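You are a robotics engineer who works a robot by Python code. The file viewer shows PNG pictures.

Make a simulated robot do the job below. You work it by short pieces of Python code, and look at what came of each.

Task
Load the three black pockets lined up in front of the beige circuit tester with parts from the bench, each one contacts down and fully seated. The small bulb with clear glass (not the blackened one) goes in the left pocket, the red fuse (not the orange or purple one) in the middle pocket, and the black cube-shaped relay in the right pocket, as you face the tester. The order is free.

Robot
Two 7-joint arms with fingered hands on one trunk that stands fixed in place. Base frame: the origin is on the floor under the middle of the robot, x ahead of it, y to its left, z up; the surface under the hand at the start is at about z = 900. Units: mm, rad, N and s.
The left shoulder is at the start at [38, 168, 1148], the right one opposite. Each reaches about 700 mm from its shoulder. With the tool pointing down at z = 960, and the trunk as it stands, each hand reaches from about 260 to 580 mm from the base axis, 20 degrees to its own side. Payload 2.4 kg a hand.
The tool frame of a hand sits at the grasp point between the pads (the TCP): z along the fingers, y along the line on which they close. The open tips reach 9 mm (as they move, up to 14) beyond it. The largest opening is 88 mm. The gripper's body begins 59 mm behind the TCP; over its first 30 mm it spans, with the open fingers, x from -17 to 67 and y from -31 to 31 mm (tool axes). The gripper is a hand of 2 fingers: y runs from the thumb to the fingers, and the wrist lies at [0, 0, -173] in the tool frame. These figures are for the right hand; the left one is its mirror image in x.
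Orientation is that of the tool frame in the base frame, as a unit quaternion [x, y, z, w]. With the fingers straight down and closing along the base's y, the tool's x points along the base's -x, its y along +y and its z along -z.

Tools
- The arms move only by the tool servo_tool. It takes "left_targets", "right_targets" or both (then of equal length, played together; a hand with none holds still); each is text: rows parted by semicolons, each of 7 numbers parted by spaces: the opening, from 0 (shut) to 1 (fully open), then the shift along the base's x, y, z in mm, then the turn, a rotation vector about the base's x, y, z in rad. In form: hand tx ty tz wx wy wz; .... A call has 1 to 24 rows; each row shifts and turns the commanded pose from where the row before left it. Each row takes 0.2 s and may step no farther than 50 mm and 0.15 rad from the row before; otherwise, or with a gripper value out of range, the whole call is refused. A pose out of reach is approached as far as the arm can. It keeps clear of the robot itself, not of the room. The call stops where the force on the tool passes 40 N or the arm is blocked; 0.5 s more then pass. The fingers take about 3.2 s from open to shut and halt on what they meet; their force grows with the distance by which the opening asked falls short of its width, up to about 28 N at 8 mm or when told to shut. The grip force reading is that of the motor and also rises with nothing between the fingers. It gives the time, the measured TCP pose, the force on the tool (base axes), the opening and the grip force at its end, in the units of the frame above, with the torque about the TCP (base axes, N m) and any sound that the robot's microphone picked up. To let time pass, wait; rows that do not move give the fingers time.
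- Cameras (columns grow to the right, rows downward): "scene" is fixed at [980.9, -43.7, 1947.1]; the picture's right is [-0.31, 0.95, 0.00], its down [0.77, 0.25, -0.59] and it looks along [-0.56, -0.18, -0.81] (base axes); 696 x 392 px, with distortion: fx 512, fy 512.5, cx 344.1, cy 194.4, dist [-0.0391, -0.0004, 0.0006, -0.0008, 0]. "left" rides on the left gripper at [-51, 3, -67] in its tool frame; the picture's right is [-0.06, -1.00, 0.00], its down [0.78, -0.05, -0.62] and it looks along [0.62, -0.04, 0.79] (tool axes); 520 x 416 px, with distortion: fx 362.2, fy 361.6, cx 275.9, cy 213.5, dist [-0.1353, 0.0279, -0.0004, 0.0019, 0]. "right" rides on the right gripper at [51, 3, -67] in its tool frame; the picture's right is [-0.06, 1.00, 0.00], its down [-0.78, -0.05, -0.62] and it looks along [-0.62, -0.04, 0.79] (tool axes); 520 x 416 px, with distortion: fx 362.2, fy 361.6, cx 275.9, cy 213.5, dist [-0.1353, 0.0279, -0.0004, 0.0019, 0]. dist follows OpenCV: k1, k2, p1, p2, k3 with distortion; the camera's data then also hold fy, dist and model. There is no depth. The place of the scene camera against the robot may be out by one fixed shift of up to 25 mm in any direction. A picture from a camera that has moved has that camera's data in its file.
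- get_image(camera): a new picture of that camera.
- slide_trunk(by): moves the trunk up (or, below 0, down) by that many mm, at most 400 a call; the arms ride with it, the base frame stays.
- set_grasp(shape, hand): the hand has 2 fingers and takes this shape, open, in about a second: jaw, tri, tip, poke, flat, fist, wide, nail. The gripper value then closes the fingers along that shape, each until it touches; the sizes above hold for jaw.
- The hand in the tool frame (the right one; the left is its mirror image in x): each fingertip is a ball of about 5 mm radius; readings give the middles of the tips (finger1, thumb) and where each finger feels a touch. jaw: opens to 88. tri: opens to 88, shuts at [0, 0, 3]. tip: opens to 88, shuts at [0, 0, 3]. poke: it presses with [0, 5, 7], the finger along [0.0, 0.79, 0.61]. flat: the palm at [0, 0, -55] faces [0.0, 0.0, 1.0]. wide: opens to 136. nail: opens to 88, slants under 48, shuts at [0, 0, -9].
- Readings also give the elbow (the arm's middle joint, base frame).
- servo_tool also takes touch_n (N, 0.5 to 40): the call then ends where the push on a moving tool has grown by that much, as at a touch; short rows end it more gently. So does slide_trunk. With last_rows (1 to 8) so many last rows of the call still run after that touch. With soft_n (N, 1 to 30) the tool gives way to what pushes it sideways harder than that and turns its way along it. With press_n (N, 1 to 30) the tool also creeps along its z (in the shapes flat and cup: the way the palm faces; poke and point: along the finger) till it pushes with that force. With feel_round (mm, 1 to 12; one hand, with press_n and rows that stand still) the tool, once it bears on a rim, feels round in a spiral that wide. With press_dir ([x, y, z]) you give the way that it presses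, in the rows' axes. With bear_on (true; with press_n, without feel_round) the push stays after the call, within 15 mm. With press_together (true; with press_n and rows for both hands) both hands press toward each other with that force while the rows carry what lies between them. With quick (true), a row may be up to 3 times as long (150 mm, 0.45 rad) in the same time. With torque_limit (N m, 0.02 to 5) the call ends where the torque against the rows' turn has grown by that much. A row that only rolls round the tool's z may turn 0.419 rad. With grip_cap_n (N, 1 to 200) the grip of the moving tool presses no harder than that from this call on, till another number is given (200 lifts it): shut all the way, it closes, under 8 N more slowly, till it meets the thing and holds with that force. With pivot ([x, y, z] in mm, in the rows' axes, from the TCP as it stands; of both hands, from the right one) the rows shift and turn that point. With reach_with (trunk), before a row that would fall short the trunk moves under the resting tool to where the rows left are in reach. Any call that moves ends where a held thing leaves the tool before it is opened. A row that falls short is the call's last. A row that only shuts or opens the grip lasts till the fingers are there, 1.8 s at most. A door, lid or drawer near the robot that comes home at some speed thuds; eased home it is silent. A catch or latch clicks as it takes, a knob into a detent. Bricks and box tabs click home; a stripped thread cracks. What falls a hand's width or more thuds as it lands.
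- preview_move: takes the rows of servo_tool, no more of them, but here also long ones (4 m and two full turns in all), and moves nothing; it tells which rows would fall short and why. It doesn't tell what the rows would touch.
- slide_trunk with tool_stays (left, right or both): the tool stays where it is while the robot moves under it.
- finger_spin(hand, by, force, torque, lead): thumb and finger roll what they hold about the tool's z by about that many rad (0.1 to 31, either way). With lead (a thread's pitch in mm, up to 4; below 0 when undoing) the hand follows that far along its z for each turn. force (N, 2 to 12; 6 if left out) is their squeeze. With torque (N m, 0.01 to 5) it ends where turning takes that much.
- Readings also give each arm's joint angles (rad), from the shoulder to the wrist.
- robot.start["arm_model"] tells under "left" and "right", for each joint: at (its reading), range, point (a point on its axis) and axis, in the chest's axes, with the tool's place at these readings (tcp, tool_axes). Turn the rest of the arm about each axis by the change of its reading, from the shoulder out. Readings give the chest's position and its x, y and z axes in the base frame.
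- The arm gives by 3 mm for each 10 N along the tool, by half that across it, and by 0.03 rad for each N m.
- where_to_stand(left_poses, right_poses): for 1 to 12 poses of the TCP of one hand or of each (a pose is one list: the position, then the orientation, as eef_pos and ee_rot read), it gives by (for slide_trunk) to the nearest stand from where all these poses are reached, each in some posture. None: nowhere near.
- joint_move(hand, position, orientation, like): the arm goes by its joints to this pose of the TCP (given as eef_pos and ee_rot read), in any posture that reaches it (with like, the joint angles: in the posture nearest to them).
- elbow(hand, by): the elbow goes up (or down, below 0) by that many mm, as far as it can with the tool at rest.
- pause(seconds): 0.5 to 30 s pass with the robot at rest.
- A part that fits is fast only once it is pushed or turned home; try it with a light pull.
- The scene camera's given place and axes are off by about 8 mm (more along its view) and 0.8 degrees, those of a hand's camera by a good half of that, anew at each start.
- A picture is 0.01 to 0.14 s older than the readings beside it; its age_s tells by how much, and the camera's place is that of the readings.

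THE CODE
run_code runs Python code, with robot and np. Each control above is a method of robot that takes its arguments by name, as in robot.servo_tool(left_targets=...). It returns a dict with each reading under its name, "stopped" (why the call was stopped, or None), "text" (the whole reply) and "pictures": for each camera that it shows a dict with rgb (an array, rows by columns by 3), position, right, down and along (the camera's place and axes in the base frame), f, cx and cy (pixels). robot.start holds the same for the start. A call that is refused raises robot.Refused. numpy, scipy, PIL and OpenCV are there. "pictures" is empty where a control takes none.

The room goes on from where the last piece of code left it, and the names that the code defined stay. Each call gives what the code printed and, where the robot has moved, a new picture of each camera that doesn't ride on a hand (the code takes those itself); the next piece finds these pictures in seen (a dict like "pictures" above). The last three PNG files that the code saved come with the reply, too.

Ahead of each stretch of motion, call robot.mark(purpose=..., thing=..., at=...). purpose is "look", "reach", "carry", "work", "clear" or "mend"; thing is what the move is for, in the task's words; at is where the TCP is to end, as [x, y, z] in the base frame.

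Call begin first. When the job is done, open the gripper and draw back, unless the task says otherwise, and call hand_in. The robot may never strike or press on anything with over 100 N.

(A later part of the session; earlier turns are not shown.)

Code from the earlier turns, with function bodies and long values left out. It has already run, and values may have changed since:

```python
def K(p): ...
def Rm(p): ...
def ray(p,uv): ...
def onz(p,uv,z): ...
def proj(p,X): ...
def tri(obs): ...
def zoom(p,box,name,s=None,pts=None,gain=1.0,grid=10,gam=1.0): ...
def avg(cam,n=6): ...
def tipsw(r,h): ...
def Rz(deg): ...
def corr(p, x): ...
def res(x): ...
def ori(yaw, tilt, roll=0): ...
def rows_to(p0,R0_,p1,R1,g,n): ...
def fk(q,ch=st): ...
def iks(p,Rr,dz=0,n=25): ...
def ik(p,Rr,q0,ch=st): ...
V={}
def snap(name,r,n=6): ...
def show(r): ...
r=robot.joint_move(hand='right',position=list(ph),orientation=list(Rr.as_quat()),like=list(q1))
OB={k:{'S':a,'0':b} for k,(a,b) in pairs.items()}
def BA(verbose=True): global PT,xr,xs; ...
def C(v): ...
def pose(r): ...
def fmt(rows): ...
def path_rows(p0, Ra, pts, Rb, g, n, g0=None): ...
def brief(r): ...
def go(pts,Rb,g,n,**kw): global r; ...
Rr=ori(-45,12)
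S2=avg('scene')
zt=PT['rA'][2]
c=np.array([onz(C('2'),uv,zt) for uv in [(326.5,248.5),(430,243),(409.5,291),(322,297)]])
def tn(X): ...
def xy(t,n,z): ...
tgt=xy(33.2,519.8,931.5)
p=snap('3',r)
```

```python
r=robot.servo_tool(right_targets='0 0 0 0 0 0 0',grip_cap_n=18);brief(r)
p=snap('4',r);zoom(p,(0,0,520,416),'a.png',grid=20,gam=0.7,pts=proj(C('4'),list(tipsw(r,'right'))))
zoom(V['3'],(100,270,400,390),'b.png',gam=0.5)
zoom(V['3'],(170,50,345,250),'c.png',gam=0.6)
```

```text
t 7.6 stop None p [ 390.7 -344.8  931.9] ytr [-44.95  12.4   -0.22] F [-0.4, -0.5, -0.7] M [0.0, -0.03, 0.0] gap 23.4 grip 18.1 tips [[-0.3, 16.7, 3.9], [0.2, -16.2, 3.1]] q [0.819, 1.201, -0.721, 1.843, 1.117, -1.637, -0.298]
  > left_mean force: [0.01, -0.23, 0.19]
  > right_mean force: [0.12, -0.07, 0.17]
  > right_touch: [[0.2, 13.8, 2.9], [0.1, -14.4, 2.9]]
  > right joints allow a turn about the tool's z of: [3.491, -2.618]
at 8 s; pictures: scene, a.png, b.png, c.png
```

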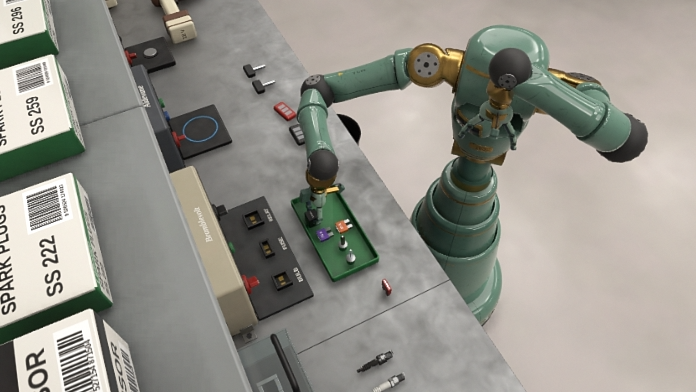

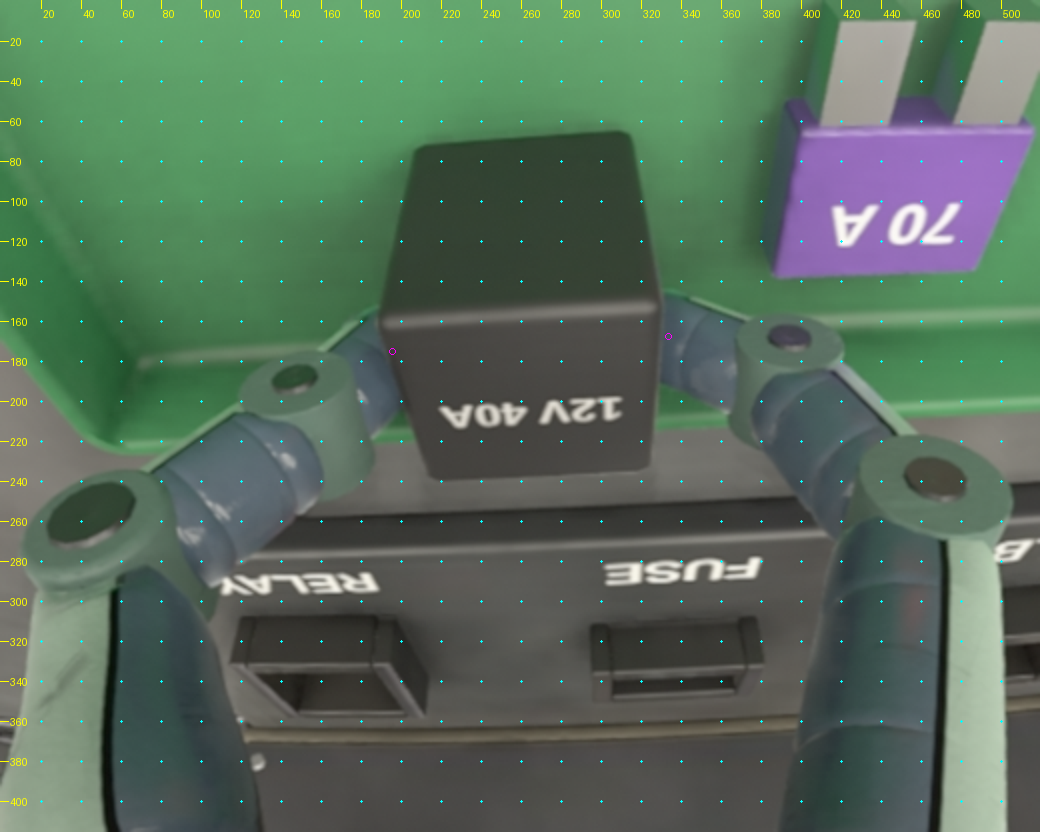

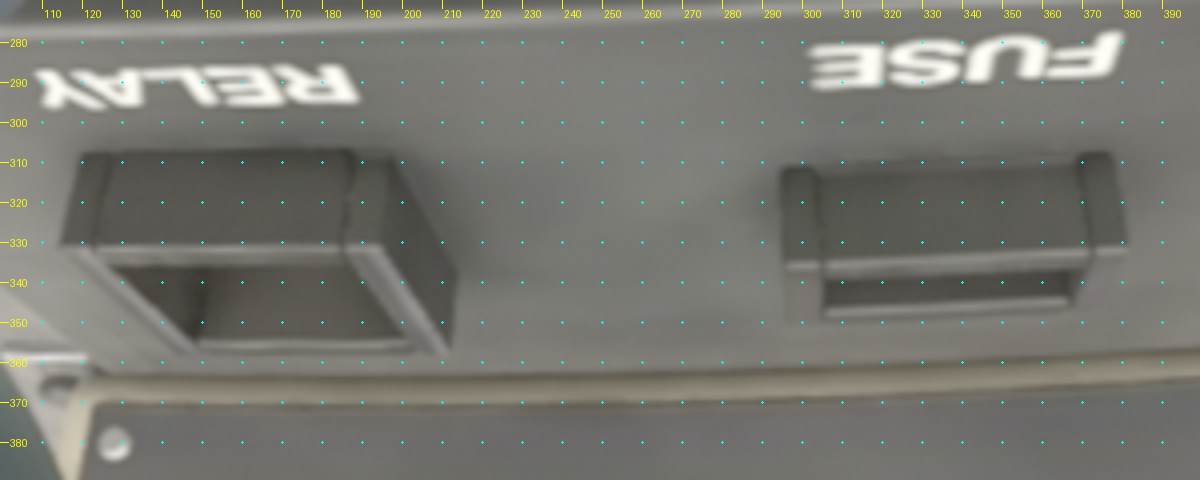

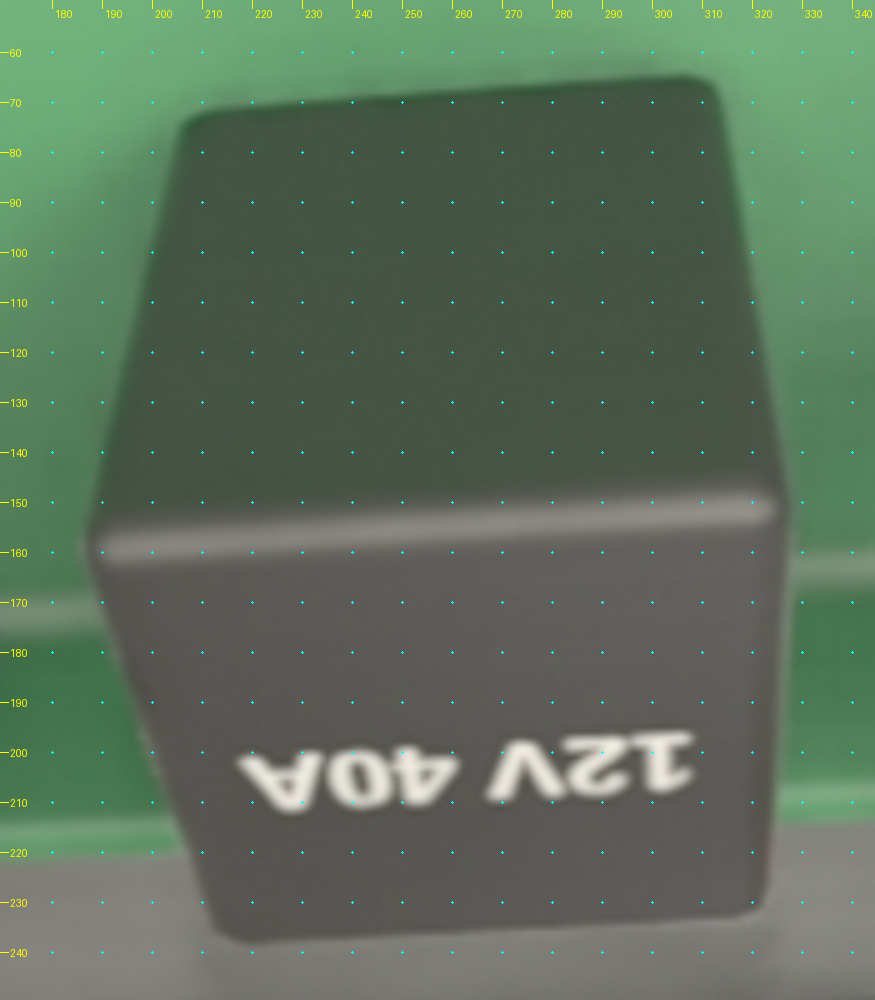

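```python
OB['FUSE']['3']=(341,284.7);OB['RELAY']['3']=(149,291);OB['rpA']['3']=(114,331.5);OB['rpB']['3']=(195,331.5);OB['rpAb']['3']=(119.8,307.6);OB['rpBb']['3']=(196.5,308)
OB['fpAb']['3']=(294.8,311.3);OB['fpBb']['3']=(377.6,307.3);OB['screw']['3']=(128,380.5);OB['pA']['3']=(399.5,65);OB['pD']['3']=(387,138);OB['pC']['3']=(487.5,134);OB['pB']['3']=(516,63.5);OB['purple']['3']=(447,112)
OB['r2A']={'2':(326.5,248.5),'3':(186.3,159)};OB['r2Ab']={'2':(316,163.5),'3':(206,72.3)};OB['r2top']={'2':(374.5,275),'3':(263,203.8)}
BA(False)
for k in ('rpA','rpB','rpAb','rpBb','fpAb','fpBb','fpin','r2A','r2Ab','r2top','RELAY','FUSE','BULB'):print(k,tn(PT[k]).round(1))
p0=pose(r)[0];tgt=xy(-29,644,963)
robot.mark(purpose='carry',thing='black cube-shaped relay',at=list(xy(-29,644,941)))
go([p0+[0,0,45],p0+[0,0,55],tgt+[0,0,25],tgt],ori(-45,12.3),0,12);print(tgt,tn(pose(r)[0]))
p=snap('5',r);zoom(p,(0,0,520,416),'a.png',grid=20,gam=0.6,pts=proj(C('5'),[PT[k] for k in ('rpA','rpB','rpAb','rpBb')]))
```

```text
xs [-9.1892 10.3332 -4.1988 -0.0094 -0.0141  0.002 ] 
xr [ 3.2506  5.81    2.7284 -0.0088  0.0017  0.0019] [0.9433 1.0515 1.1025 0.0028 0.0029 0.0038] cost 33.80731467648705
rpA [-49.7 623.4 927.4]
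rpB [ -8.7 623.3 927.5]
rpAb [-50.4 624.6 914. ]
rpBb [ -9.2 623.6 915.6]
fpAb [ 38.8 633.9 914.2]
fpBb [ 80.8 634.2 914.1]
fpin [ 60.2 644.9 925.4]
r2A [ 19.1 507.2 937.8]
r2Ab [ 19.2 506.6 906. ]
r2top [ 33.1 519.3 939.8]
RELAY [-28.7 608.  913.6]
FUSE [ 59.9 608.  913.7]
BULB [150.2 608.  913.6]
t 10.3 stop None p [ 435.6 -474.9  963.4] ytr [-44.95  12.4   -0.22] F [0.7, -0.2, -0.4] M [0.03, 0.01, -0.01] gap 23.6 grip 17.8 tips [[-0.3, 16.7, 3.9], [-0.2, -15.7, 2.1]] q [1.059, 1.112, -0.688, 1.185, 1.063, -1.62, -0.883]
  > right_touch: [[-0.4, 15.1, 2.7], [-0.5, -12.8, 2.1]]
  > right joints allow a turn about the tool's z of: [4.887, -2.094]
[ 434.87067043 -475.88286374  963.        ] [-27.7892965  643.82072427 963.4       ]
at 10 s; pictures: scene, a.png
```

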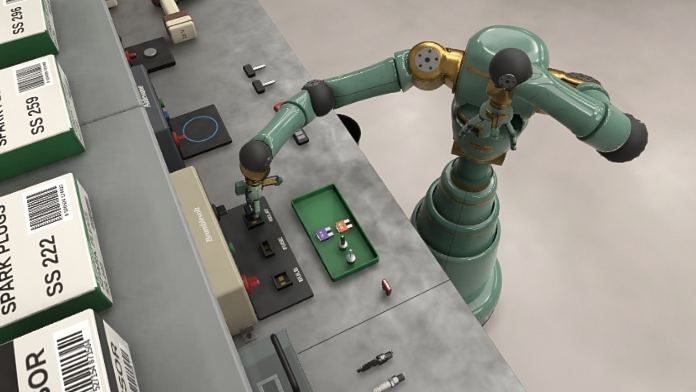

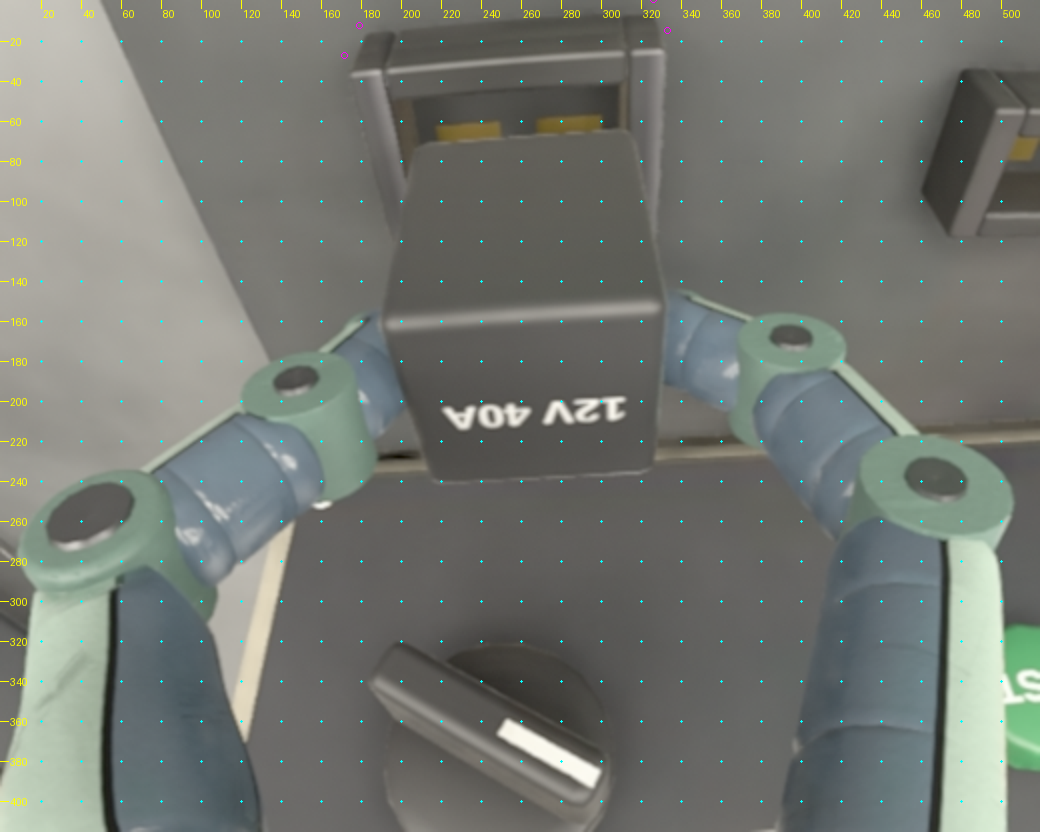

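```python
zoom(V['5'],(165,0,345,130),'a.png',gam=0.6)
zoom(V['5'],(450,20,520,130),'b.png',gam=0.6)
OB['rpA']['5']=(174.7,36.5);OB['rpB']['5']=(332,25);OB['rpAb']['5']=(183,16.5);OB['fpAb']['5']=(479.5,33.5)
BA(False)
for k in ('rpA','rpB','rpAb','rpBb','fpAb','fpBb','fpin','r2A','r2Ab','r2top','RELAY','FUSE','BULB'):print(k,tn(PT[k]).round(1),{v:(proj(C(v),PT[k])[0]-uv).round(1).tolist() for v,uv in OB[k].items()})
for v in V: print(v,V[v].get('d'))
```

```text
xs [-7.6096 11.567  -5.7087 -0.0087 -0.0155 -0.0002] 
xr [ 3.0392  5.8629  2.5146 -0.0057  0.0031 -0.0009] [0.8262 1.0466 1.0907 0.0022 0.0023 0.0027] cost 42.1052150774346
rpA [-50.2 625.8 925.8] {'0': [-1.1, -1.7], '1': [-0.0, 0.4], '2': [0.4, 0.1], '3': [0.3, 0.0], '5': [-0.1, -0.2]}
rpB [ -8.8 625.8 925.7] {'0': [-0.8, 0.6], '1': [-0.4, 0.0], '2': [-0.2, 0.2], '3': [0.4, -0.3], '5': [0.1, -0.1]}
rpAb [-50.3 625.5 913. ] {'0': [0.3, -0.5], '1': [0.3, 0.3], '2': [0.4, 0.0], '3': [0.1, -0.1], '5': [-0.3, 0.0]}
rpBb [ -9.1 624.7 914.4] {'0': [0.3, -0.2], '1': [-0.4, -0.1], '2': [-0.2, -0.2], '3': [0.4, 0.4]}
fpAb [ 39.1 634.7 912.9] {'0': [-0.1, -0.8], '1': [-0.3, 0.1], '2': [-0.1, -0.1], '3': [-0.0, -0.1], '5': [0.3, 0.2]}
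fpBb [ 81.5 635.1 912.7] {'0': [0.4, 0.3], '1': [-0.0, -0.0], '2': [-0.1, -0.0], '3': [-0.1, 0.0]}
fpin [ 60.7 645.4 924.5] {'S': [-0.1, -0.3], '0': [-0.1, 0.6], '1': [-0.0, -0.4]}
r2A [ 19.1 507.3 937.2] {'2': [-0.0, 0.1], '3': [0.0, -0.1]}
r2Ab [ 19.1 506.7 905.2] {'2': [0.3, -0.3], '3': [-0.2, 0.3]}
r2top [ 33.1 519.4 939.2] {'2': [-0.3, 0.5], '3': [0.2, -0.3]}
RELAY [-28.7 608.8 912.5] {'S': [-0.1, 0.0], '0': [0.2, -0.2], '1': [0.2, 0.3], '2': [-0.1, -0.2], '3': [-0.1, 0.1]}
FUSE [ 60.4 608.5 912.5] {'S': [-0.2, -0.1], '0': [0.1, 0.1], '1': [-0.0, 0.2], '2': [0.2, -0.1], '3': [-0.2, -0.1]}
BULB [150.7 608.1 912.5] {'S': [-0.0, -0.1], '0': [0.0, 0.0]}
0 [-0.02812206  0.15859567 -0.0730029  -0.00166732 -0.00038202  0.00068026]
1 [-0.07602606 -0.15926009 -0.34585933  0.00026713 -0.0006719  -0.00040136]
S None
2 [-0.20611049  0.44245103  0.31756547 -0.00012361 -0.00006405  0.00022556]
3 [ 0.34624422 -0.36468369  0.57923501  0.00064753  0.00123635 -0.00089299]
4 None
5 [-0.02649394 -0.09265081 -0.48123926  0.00062481 -0.00002347  0.00031438]
at 10 s; pictures: a.png, b.png
```

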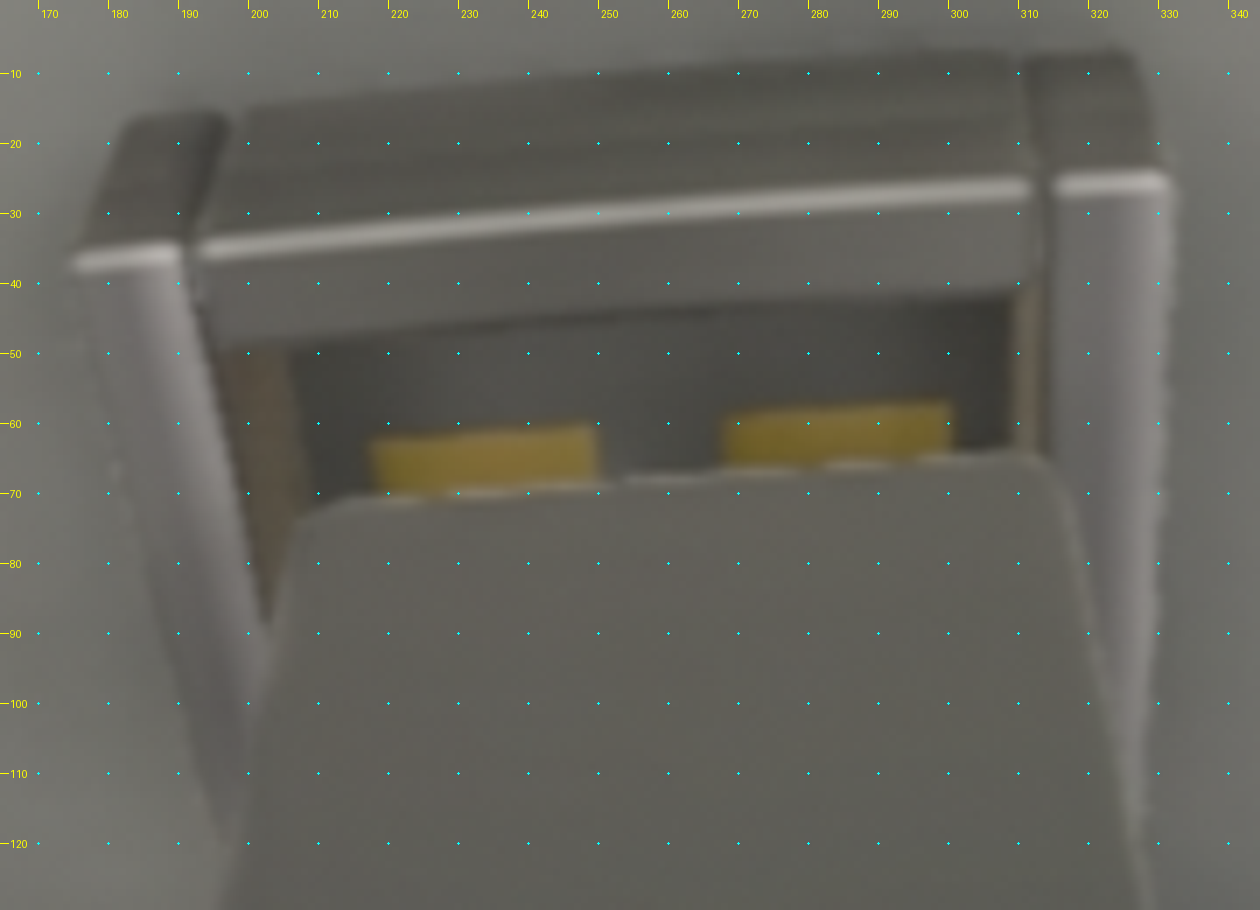

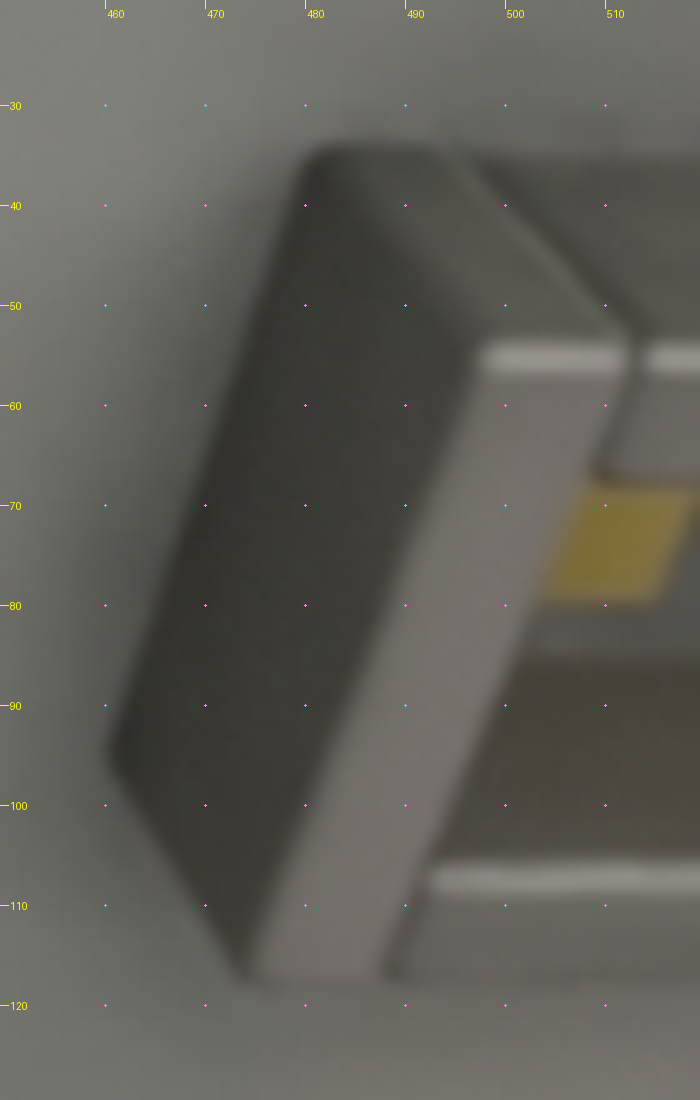

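```python
c5=C('5')
for nm,uv,z in [('inL',(195,49.5),925.8),('inR',(313.5,40.5),925.8),('relL',(207,72),936.4),('relR',(316,63.5),936.4),('f_out_near',(497.3,55.3),925.8),('f_out_far',(474,118),925.8),('f_in_near',(508.5,68),925.8),('f_in_far',(491.8,107.3),925.8)]:
    print(nm,tn(onz(c5,uv,z)).round(1))
rl=tn((onz(c5,(207,72),936.4)+onz(c5,(316,63.5),936.4))/2);il=tn((onz(c5,(195,49.5),925.8)+onz(c5,(313.5,40.5),925.8))/2)
d=il-rl+[0,2.4,0];print(d)
assert np.abs(d[:2]).max()<4.5
p0=pose(r)[0];dx=xy(d[0],d[1],0)
rows=[[0,*(dx*0.6+[0,0,-2]),0,0,0],[0,*(dx*0.4+[0,0,-3]),0,0,0]]+[[0,0,0,-3,0,0,0]]*5+[[0,0,0,-1.2,0,0,0]]*6
r=robot.servo_tool(right_targets=fmt(rows),touch_n=4);brief(r);print(tn(pose(r)[0]))
p=snap('6',r);zoom(p,(0,0,520,416),'a.png',grid=20,gam=0.6)
```

```text
inL [-45.6 630.  925.8]
inR [-13.6 629.8 925.8]
relL [-41.2 631.3 936.4]
relR [-13.9 630.9 936.4]
f_out_near [ 39.2 635.2 925.8]
f_out_far [ 39.6 657.3 925.8]
f_in_near [ 44.3 639.3 925.8]
f_in_far [ 44.2 653.2 925.8]
[ -2.05551432   1.20192733 -10.6       ]
t 13.7 stop stopped in row 13 (right hand): the force on the tool changed by as much as was asked; the commanded pose now lies on the row's line, as far along as the tool got p [ 435.2 -477.4  938.5] ytr [-45.06  12.24  -0.14] F [0.5, -1.6, 2.5] M [0.05, -0.03, 0.0] gap 23.6 grip 17.8 tips [[-0.3, 16.7, 3.9], [-0.2, -15.7, 2.1]] q [0.998, 1.108, -0.688, 1.169, 1.065, -1.552, -0.883]
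  > right_touch: [[0.5, 14.7, 3.3], [-0.4, -13.0, 2.3]]
  > right joints allow a turn about the tool's z of: [4.887, -2.094]
  > stopped in row 13 (right hand): the force on the tool changed by as much as was asked; the commanded pose now lies on the row's line, as far along as the tool got
[-29.83990617 645.30564851 938.5       ]
at 14 s; pictures: scene, a.png
```

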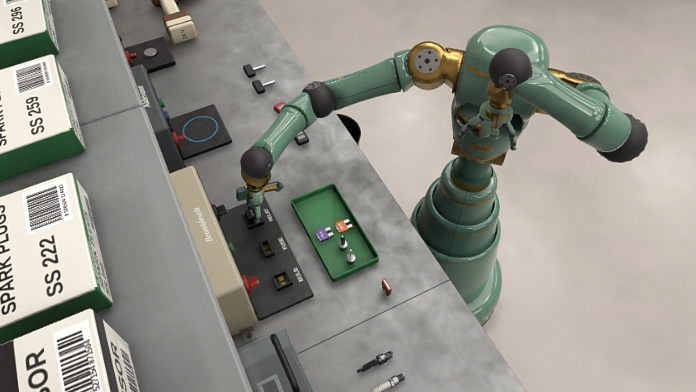

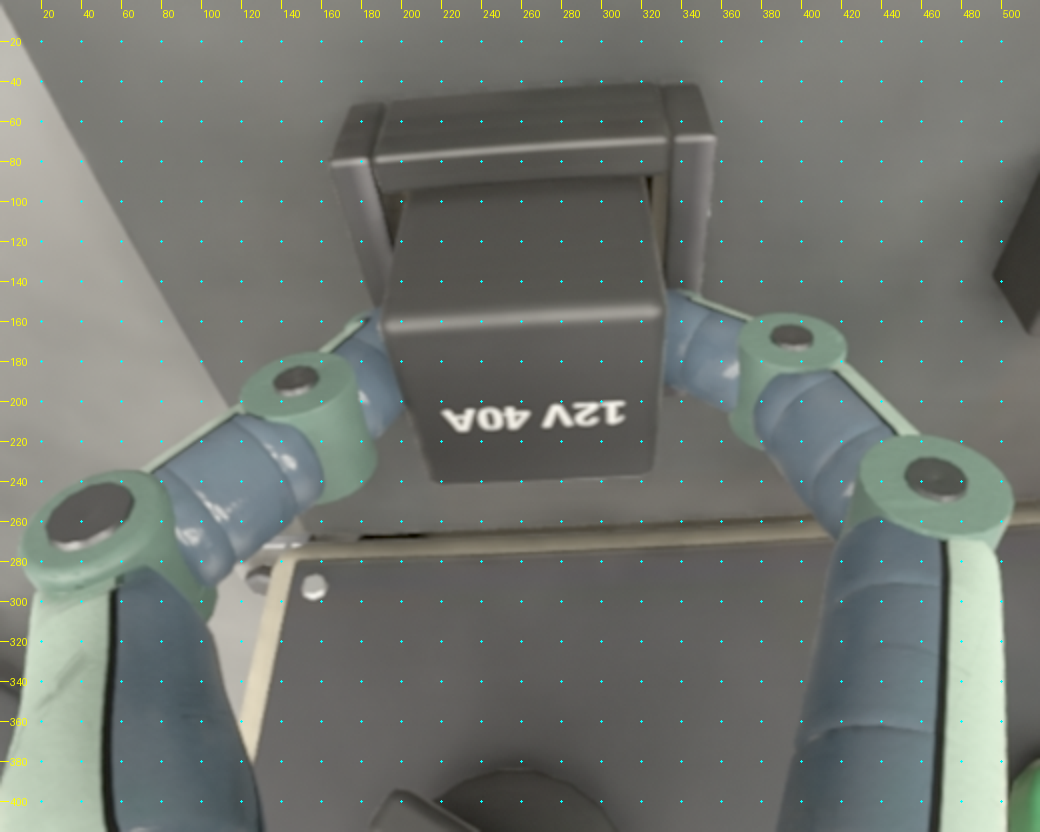

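```python
robot.mark(purpose='work',thing='black cube-shaped relay',at=list(pose(r)[0]))
r=robot.servo_tool(right_targets=fmt([[0,0,0,0,0,0,0]]*4),press_n=10,press_dir=[0,0,-1]);brief(r);print(tn(pose(r)[0]))
p=snap('7',r);zoom(p,(0,0,520,416),'a.png',grid=20,gam=0.6)
S3=avg('scene');zoom(S3,(230,180,400,305),'b.png',gam=0.8)
```

```text
t 14.6 stop None p [ 434.2 -477.1  937.4] ytr [-45.08  12.31   0.01] F [0.4, -1.4, 9.5] M [0.0, -0.04, -0.02] gap 23.6 grip 17.7 tips [[-0.3, 16.7, 3.9], [-0.2, -15.7, 2.1]] q [0.997, 1.105, -0.688, 1.161, 1.063, -1.545, -0.888]
  > left_mean force: [0.02, 0.37, -0.27]
  > right_mean force: [0.12, -0.36, 5.89]
  > right_touch: [[0.9, 14.7, 2.8], [0.7, -12.8, 1.3]]
  > right joints allow a turn about the tool's z of: [4.887, -2.094]
[-30.33488091 644.3864097  937.4       ]
at 15 s; pictures: scene, a.png, b.png
```

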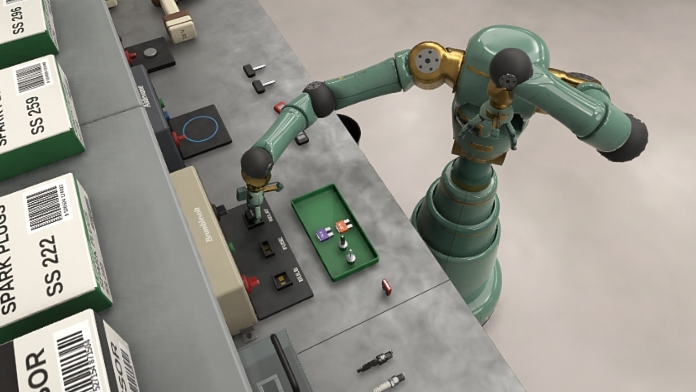

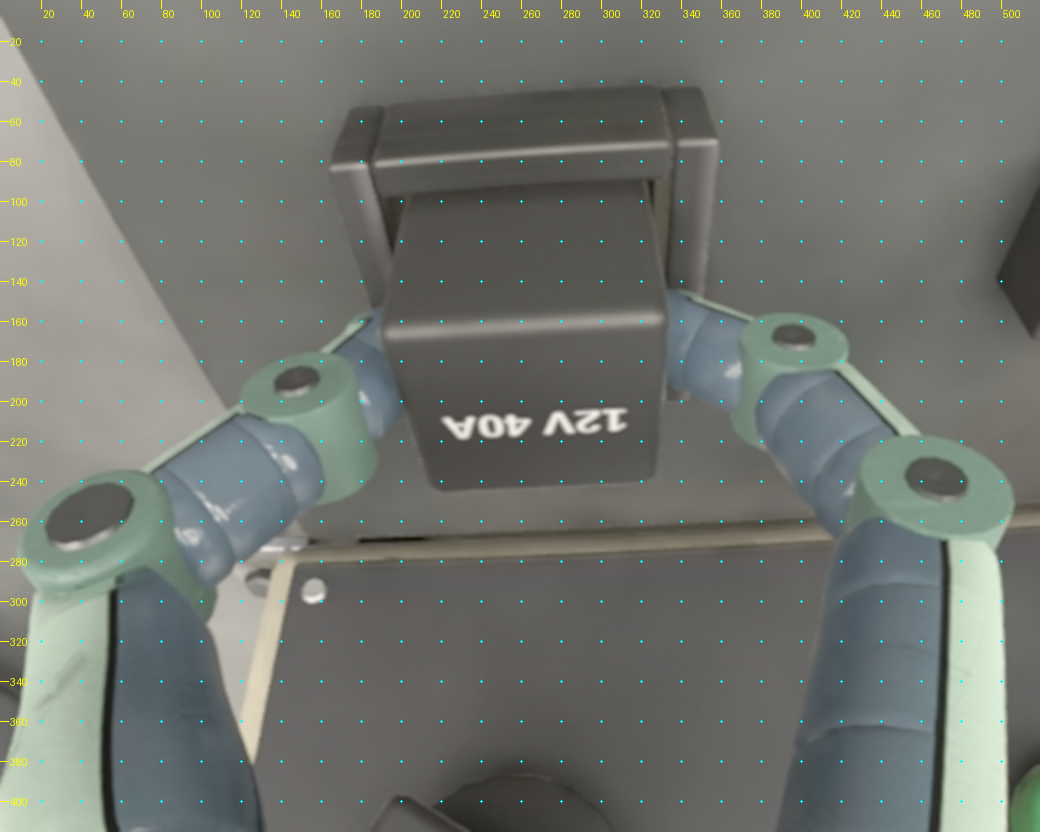

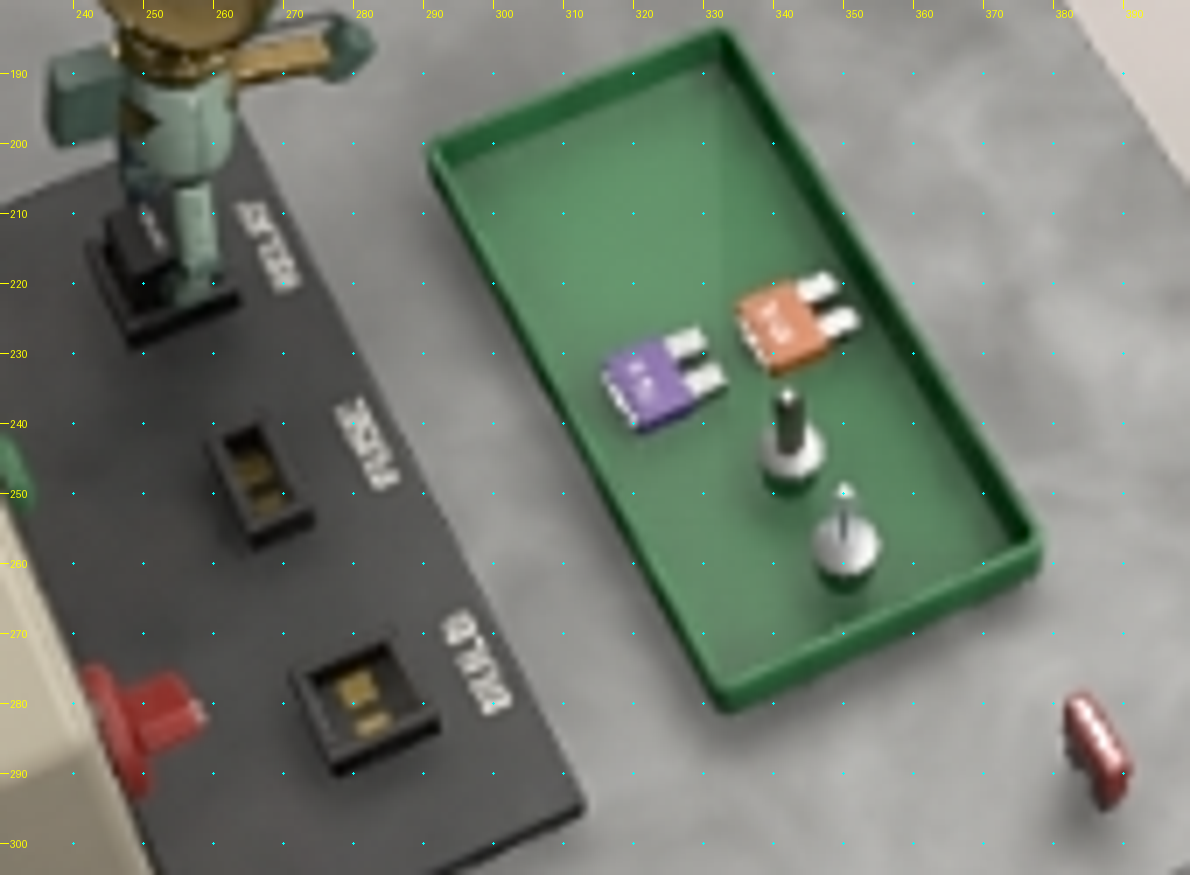

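```python
g=44/88
Rf=ori(-45,16);pf=np.array([508.3,-125.9,928]);hov=pf-Rf.apply([0,0,50])
p0,Ra=pose(r)
rows=path_rows(p0,Ra,[p0+[-5,5,70],p0+[-10,30,100],hov+[-15,-40,70],hov+[0,0,30],hov],Rf,g,16)
print(np.round(np.cumsum(np.array(rows)[:,1:4],0)+p0))
pv=robot.preview_move(right_targets=fmt(rows));print(pv['text'])
if 'every row is in reach' in pv['text']:
    robot.mark(purpose='clear',thing='black cube-shaped relay',at=list(p0+[0,0,2]))
    r=robot.servo_tool(right_targets=fmt([[g,0,0,1.5,0,0,0],[g,0,0,0.5,0,0,0],[g,0,0,0,0,0,0],[g,0,0,0,0,0,0]]));brief(r)
    assert r['right_finger_gap']>35
    robot.mark(purpose='reach',thing='red fuse',at=list(pf))
    go([p0+[-5,5,70],p0+[-10,30,100],hov+[-15,-40,70],hov+[0,0,30],hov],Rf,g,16)
    p=snap('8',r);zoom(p,(0,0,520,416),'a.png',grid=20,gam=0.7,pts=proj(C('8'),[PT[k] for k in ('fusetop','BULB','trayc2','platec')]))
```

```text
[[ 433. -476.  948.]
 [ 433. -473.  962.]
 [ 432. -466.  977.]
 [ 433. -452.  991.]
 [ 436. -428. 1004.]
 [ 441. -393. 1015.]
 [ 448. -349. 1022.]
 [ 458. -299. 1025.]
 [ 468. -249. 1025.]
 [ 478. -203. 1021.]
 [ 486. -167. 1014.]
 [ 492. -142. 1005.]
 [ 496. -127.  996.]
 [ 498. -119.  988.]
 [ 498. -117.  981.]
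 [ 499. -116.  976.]]
every row is in reach
right fingertips at the last pose, as now bent (base frame): [[512.0, -105.0, 970.0], [488.0, -128.0, 971.0]]
t 15.9 stop None p [ 434.1 -477.5  936. ] ytr [-45.02  12.34  -0.1 ] F [-0.1, 0.4, 0.2] M [0.03, 0.03, -0.02] gap 44.8 grip 0.0 tips [[0.1, 28.6, 2.7], [-0.2, -27.7, 3.0]] q [0.993, 1.108, -0.688, 1.168, 1.065, -1.545, -0.883]
  > left_mean force: [-0.14, -0.1, 0.22]
  > right_mean force: [-0.18, -0.09, 0.3]
  > right joints allow a turn about the tool's z of: [4.887, -2.094]
Traceback (most recent call last):
  File "code21", line 13, in <module>
    go([p0+[-5,5,70],p0+[-10,30,100],hov+[-15,-40,70],hov+[0,0,30],hov],Rf,g,16)
    ~~^^^^^^^^^^^^^^^^^^^^^^^^^^^^^^^^^^^^^^^^^^^^^^^^^^^^^^^^^^^^^^^^^^^^^^^^^^
  File "code12", line 19, in go
    p0,Ra=pose(r);r=robot.servo_tool(right_targets=fmt(path_rows(p0,Ra,pts,Rb,g,n)),**kw);brief(r);return r
                    ~~~~~~~~~~~~~~~~^^^^^^^^^^^^^^^^^^^^^^^^^^^^^^^^^^^^^^^^^^^^^^^^^^^^^
Refused: row 8 steps farther than a row can; nothing moved
at 16 s; pictures: scene
```

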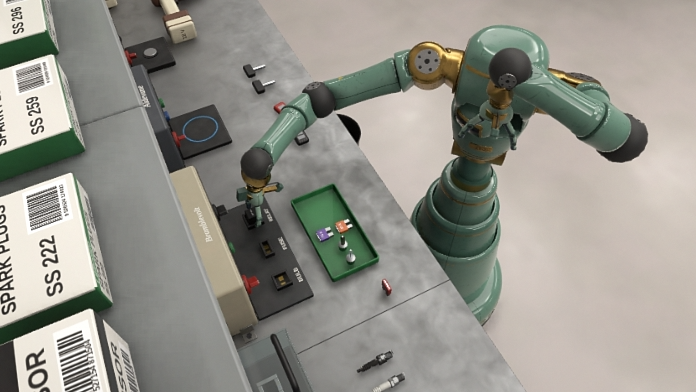

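```python
p=snap('7b',r);zoom(p,(0,0,520,416),'b.png',grid=20,gam=0.6)
robot.mark(purpose='reach',thing='red fuse',at=list(pf))
go([p0+[-5,5,70],p0+[-10,30,100],hov+[-15,-40,70],hov+[0,0,30],hov],Rf,g,18)
p=snap('8',r);zoom(p,(0,0,520,416),'a.png',grid=20,gam=0.7,pts=proj(C('8'),[PT[k] for k in ('fusetop','BULB','trayc2','platec')]))
```

```text
t 19.9 stop None p [ 500.  -114.6  976.9] ytr [-44.99  15.57   0.23] F [0.8, 0.3, -0.1] M [0.04, 0.01, 0.04] gap 43.9 grip 0.1 tips [[0.1, 28.6, 2.7], [0.2, -27.1, 3.0]] q [1.442, 0.447, -1.257, 1.412, 1.072, -1.78, 0.072]
  > right joints allow a turn about the tool's z of: [3.142, -3.142]
at 20 s; pictures: scene, b.png, a.png
```

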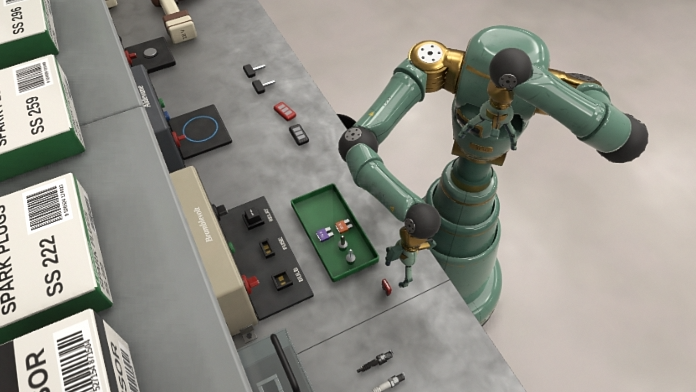

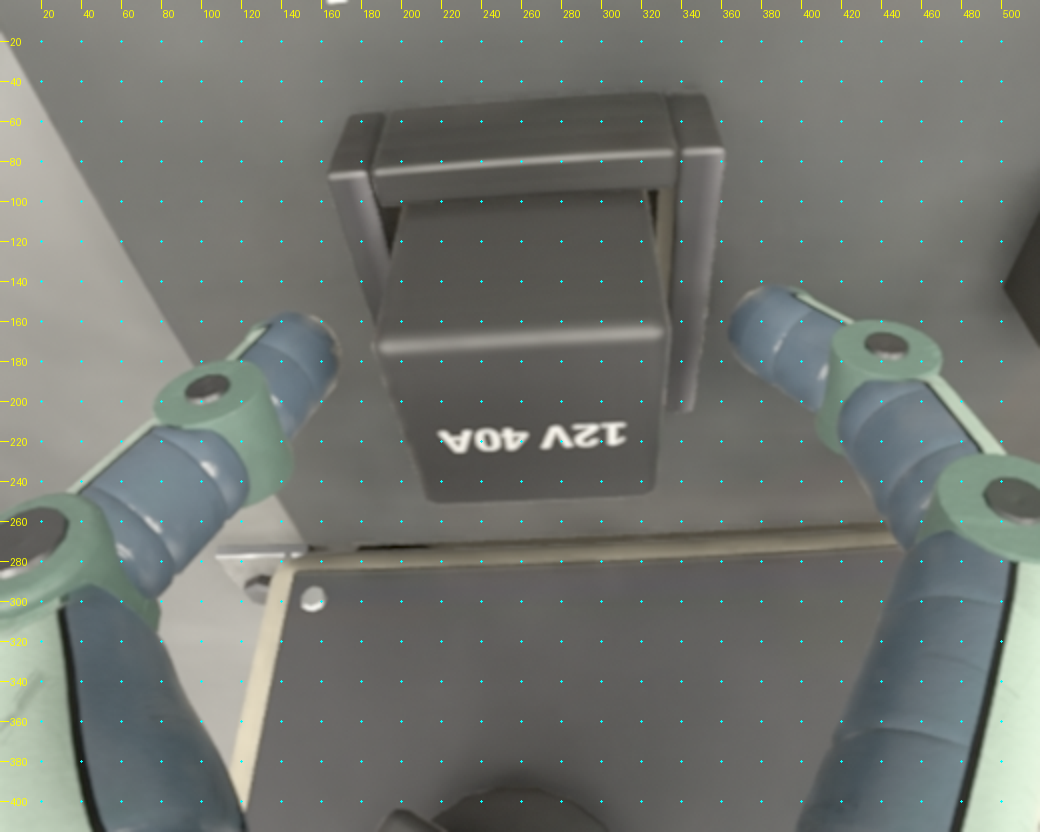

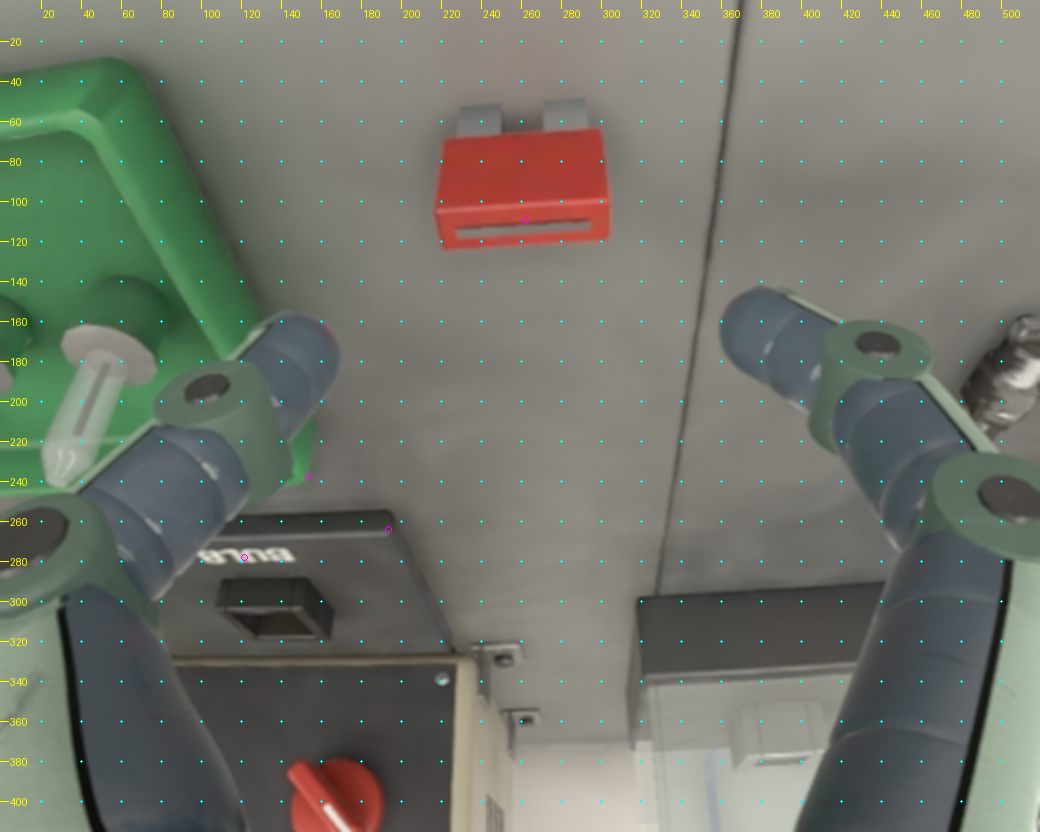

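```python
zoom(V['8'],(205,35,320,135),'a.png',gam=0.8)
zoom(V['8'],(0,125,240,350),'b.png',gam=0.6)
OB['fusetop']['8']=(261.3,113.5);OB['fusetop']['0']=(416,284)
OB['fA']={'0':(411.8,276.3),'8':(216.8,105)}
OB['fB']={'0':(426,286.5),'8':(304.3,99.5)}
OB['fC']={'0':(419.7,291.5),'8':(304.3,119)}
OB['fD']={'0':(406,280),'8':(220.8,124.3)}
OB['fbl']={'0':(404,256.5),'8':(230,52.8)}
OB['bulbflange']['8']=(53.5,177);OB['bulbtip']['8']=(28,242);OB['bulbtip']['0']=(334.7,278)
OB['BULB']['8']=(122.5,277.3)
OB['bpA']={'0':(222.5,301),'8':(107,303)}
OB['bpB']={'0':(247.5,313),'8':(151.5,303)}
OB['bpAb']={'0':(224,294.3),'8':(111,288.6)}
OB['bpBb']={'0':(247.3,306),'8':(153.3,288)}
OB['rpA']['6']=(164.5,81);OB['rpB']['6']=(357.5,68);OB['rpAb']['6']=(175,52);OB['screw']['6']=(156.3,292.8)
BA(False)
for k in ('fusetop','fA','fB','fC','fD','fbl','bulbflange','bulbtip','bpA','bpB','bpAb','bpBb','rpA','rpB','BULB'):print(k,tn(PT[k]).round(1),{v:(proj(C(v),PT[k])[0]-uv).round(1).tolist() for v,uv in OB[k].items()})
print(V['8']['d'])
```

```text
xs [-5.7925 11.1914 -4.7119 -0.009  -0.0171 -0.0006] 
xr [ 3.2172  5.7513  2.5155 -0.0074  0.0029 -0.0013] [0.7623 1.0096 1.0542 0.0019 0.0019 0.0017] cost 50.93713846997494
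fusetop [270.  448.2 935.3] {'S': [0.1, -0.3], '0': [-0.2, 0.1], '8': [0.0, -0.1]}
fA [256.  444.1 934.6] {'0': [-0.1, 0.2], '8': [-0.0, -0.1]}
fB [284.  443.6 935.2] {'0': [-0.2, 0.7], '8': [-0.0, -0.2]}
fC [284.1 451.6 935.2] {'0': [0.2, -0.8], '8': [0.0, 0.2]}
fD [256.  452.  934.8] {'0': [-0.1, 0.3], '8': [-0.0, -0.1]}
fbl [258.  445.  901.1] {'0': [0.1, -0.1], '8': [0.0, 0.0]}
bulbflange [170.  485.3 922. ] {'S': [-0.0, -0.2], '0': [-0.1, 0.3], '8': [-0.0, -0.1]}
bulbtip [170.5 486.1 956.9] {'S': [-0.2, 0.1], '0': [0.2, -0.5], '8': [0.0, 0.2]}
bpA [131.6 629.  924.3] {'0': [-0.0, 0.2], '8': [-0.0, -0.1]}
bpB [169.4 627.3 925.3] {'0': [-0.0, 0.7], '8': [-0.1, -0.3]}
bpAb [132.4 628.9 912.3] {'0': [0.1, -0.6], '8': [0.1, 0.3]}
bpBb [168.8 627.9 912.8] {'0': [0.0, -0.3], '8': [0.1, 0.2]}
rpA [-50.  625.6 926.3] {'0': [-1.1, -1.6], '1': [-0.0, 0.4], '2': [0.4, 0.2], '3': [0.3, 0.1], '5': [-0.2, -0.0], '6': [0.1, -0.1]}
rpB [ -8.5 625.5 926.2] {'0': [-0.6, 0.7], '1': [-0.4, -0.0], '2': [-0.0, 0.2], '3': [0.4, -0.3], '5': [0.3, -0.2], '6': [-0.3, 0.0]}
BULB [151.1 608.1 912.7] {'S': [-0.0, 0.1], '0': [0.2, -0.0], '8': [-0.1, 0.2]}
[ 0.01815247  0.03017562 -0.08610526 -0.00062666 -0.00018771 -0.0004389 ]
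at 20 s; pictures: a.png, b.png
```

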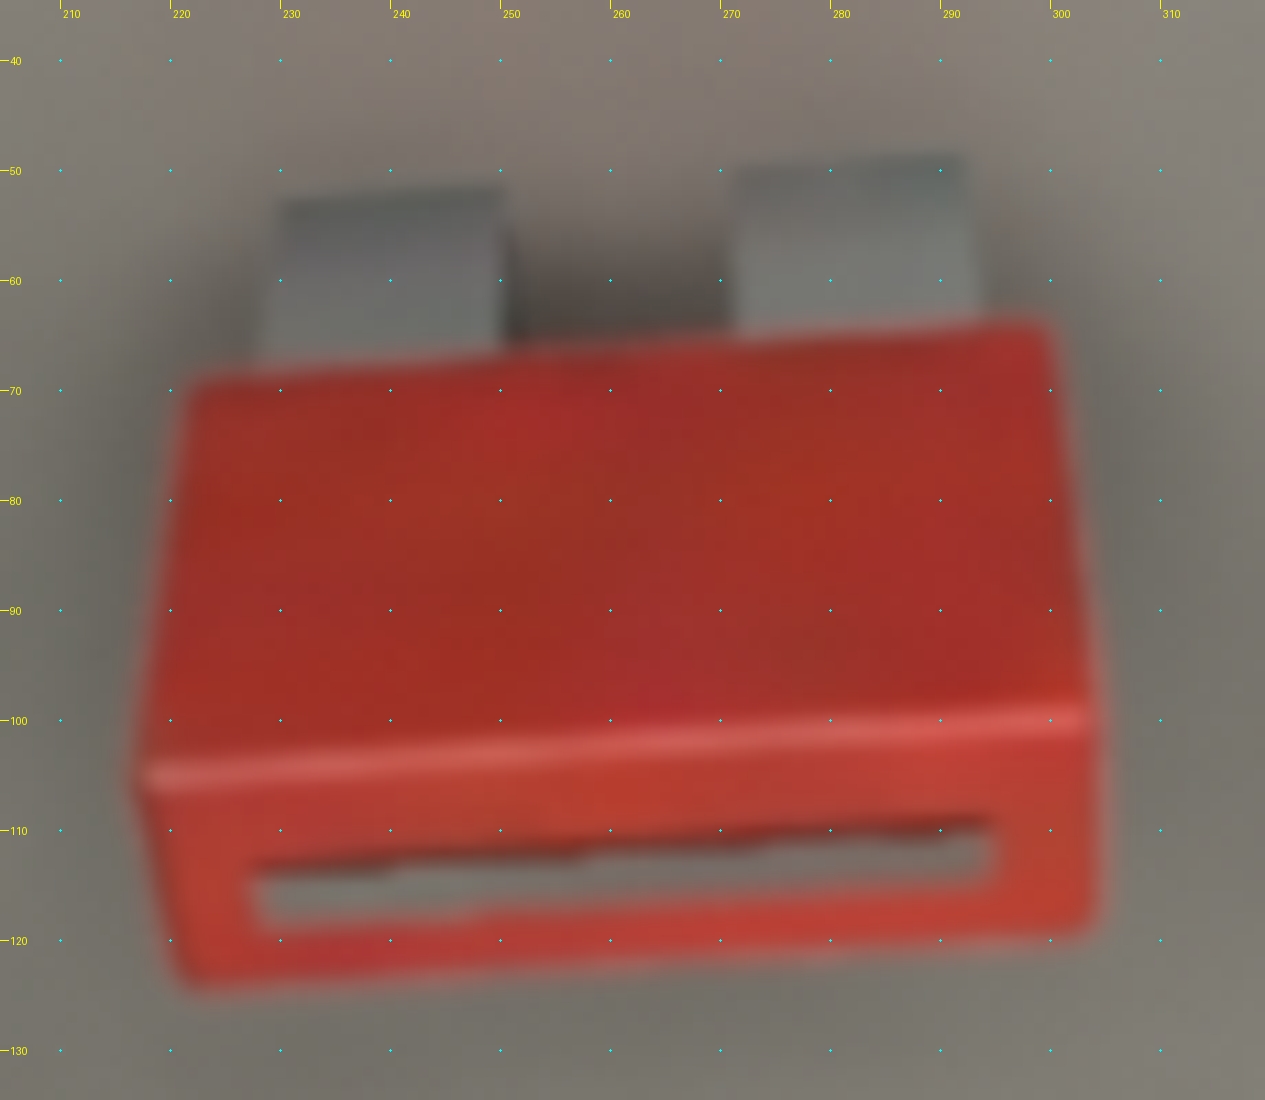

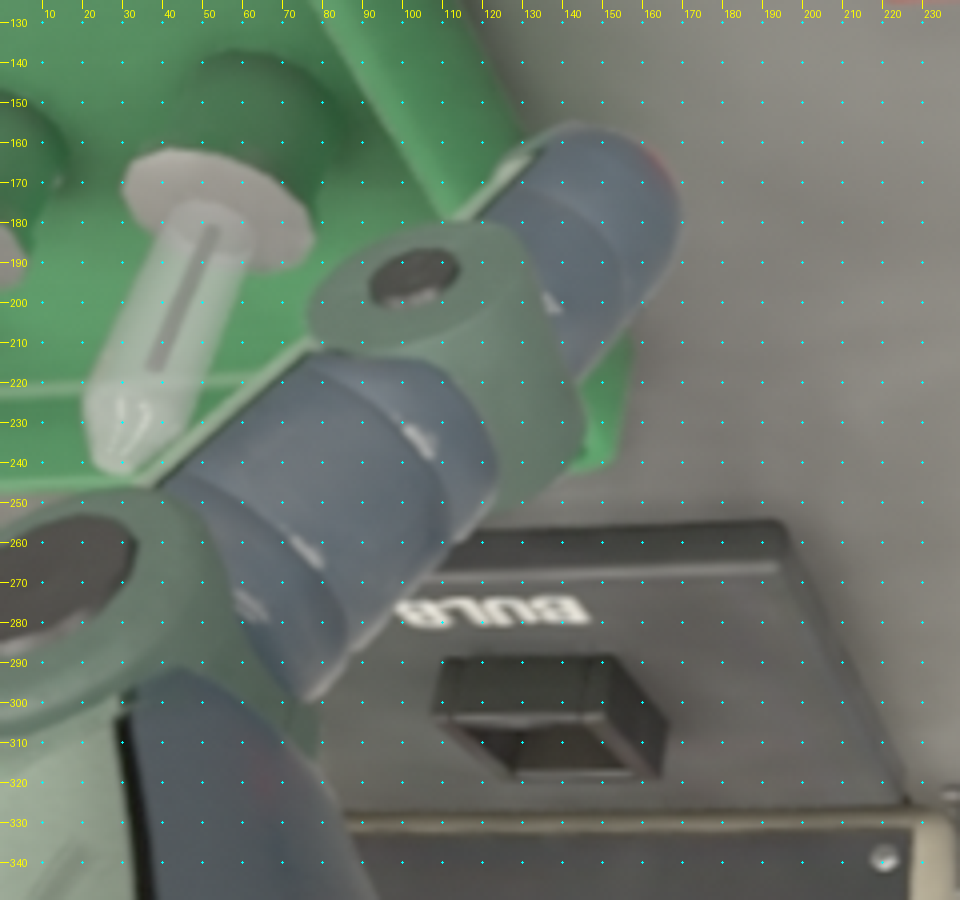

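```python
tgt=xy(269.6,447.2,930.3);Rf=ori(-44.4,15.8)
robot.mark(purpose='reach',thing='red fuse',at=list(tgt))
go([tgt],Rf,g,6);print(tn(pose(r)[0]))
p=snap('9',r);zoom(p,(0,0,520,416),'a.png',grid=20,gam=0.7,pts=proj(C('9'),[PT[k] for k in ('fusetop','fA','fB','fC','fD','fbl')]+list(tipsw(r,'right'))))
```

```text
t 21.3 stop None p [ 506.8 -125.8  929.8] ytr [-44.27  15.89   0.01] F [0.0, 0.3, 0.0] M [0.04, -0.01, -0.01] gap 43.9 grip 0.1 tips [[0.1, 28.6, 2.7], [0.2, -27.1, 3.0]] q [1.361, 0.457, -1.292, 1.36, 1.007, -1.674, 0.028]
  > right joints allow a turn about the tool's z of: [4.014, -3.142]
[269.40768363 447.31574978 929.8       ]
at 21 s; pictures: scene, a.png
```

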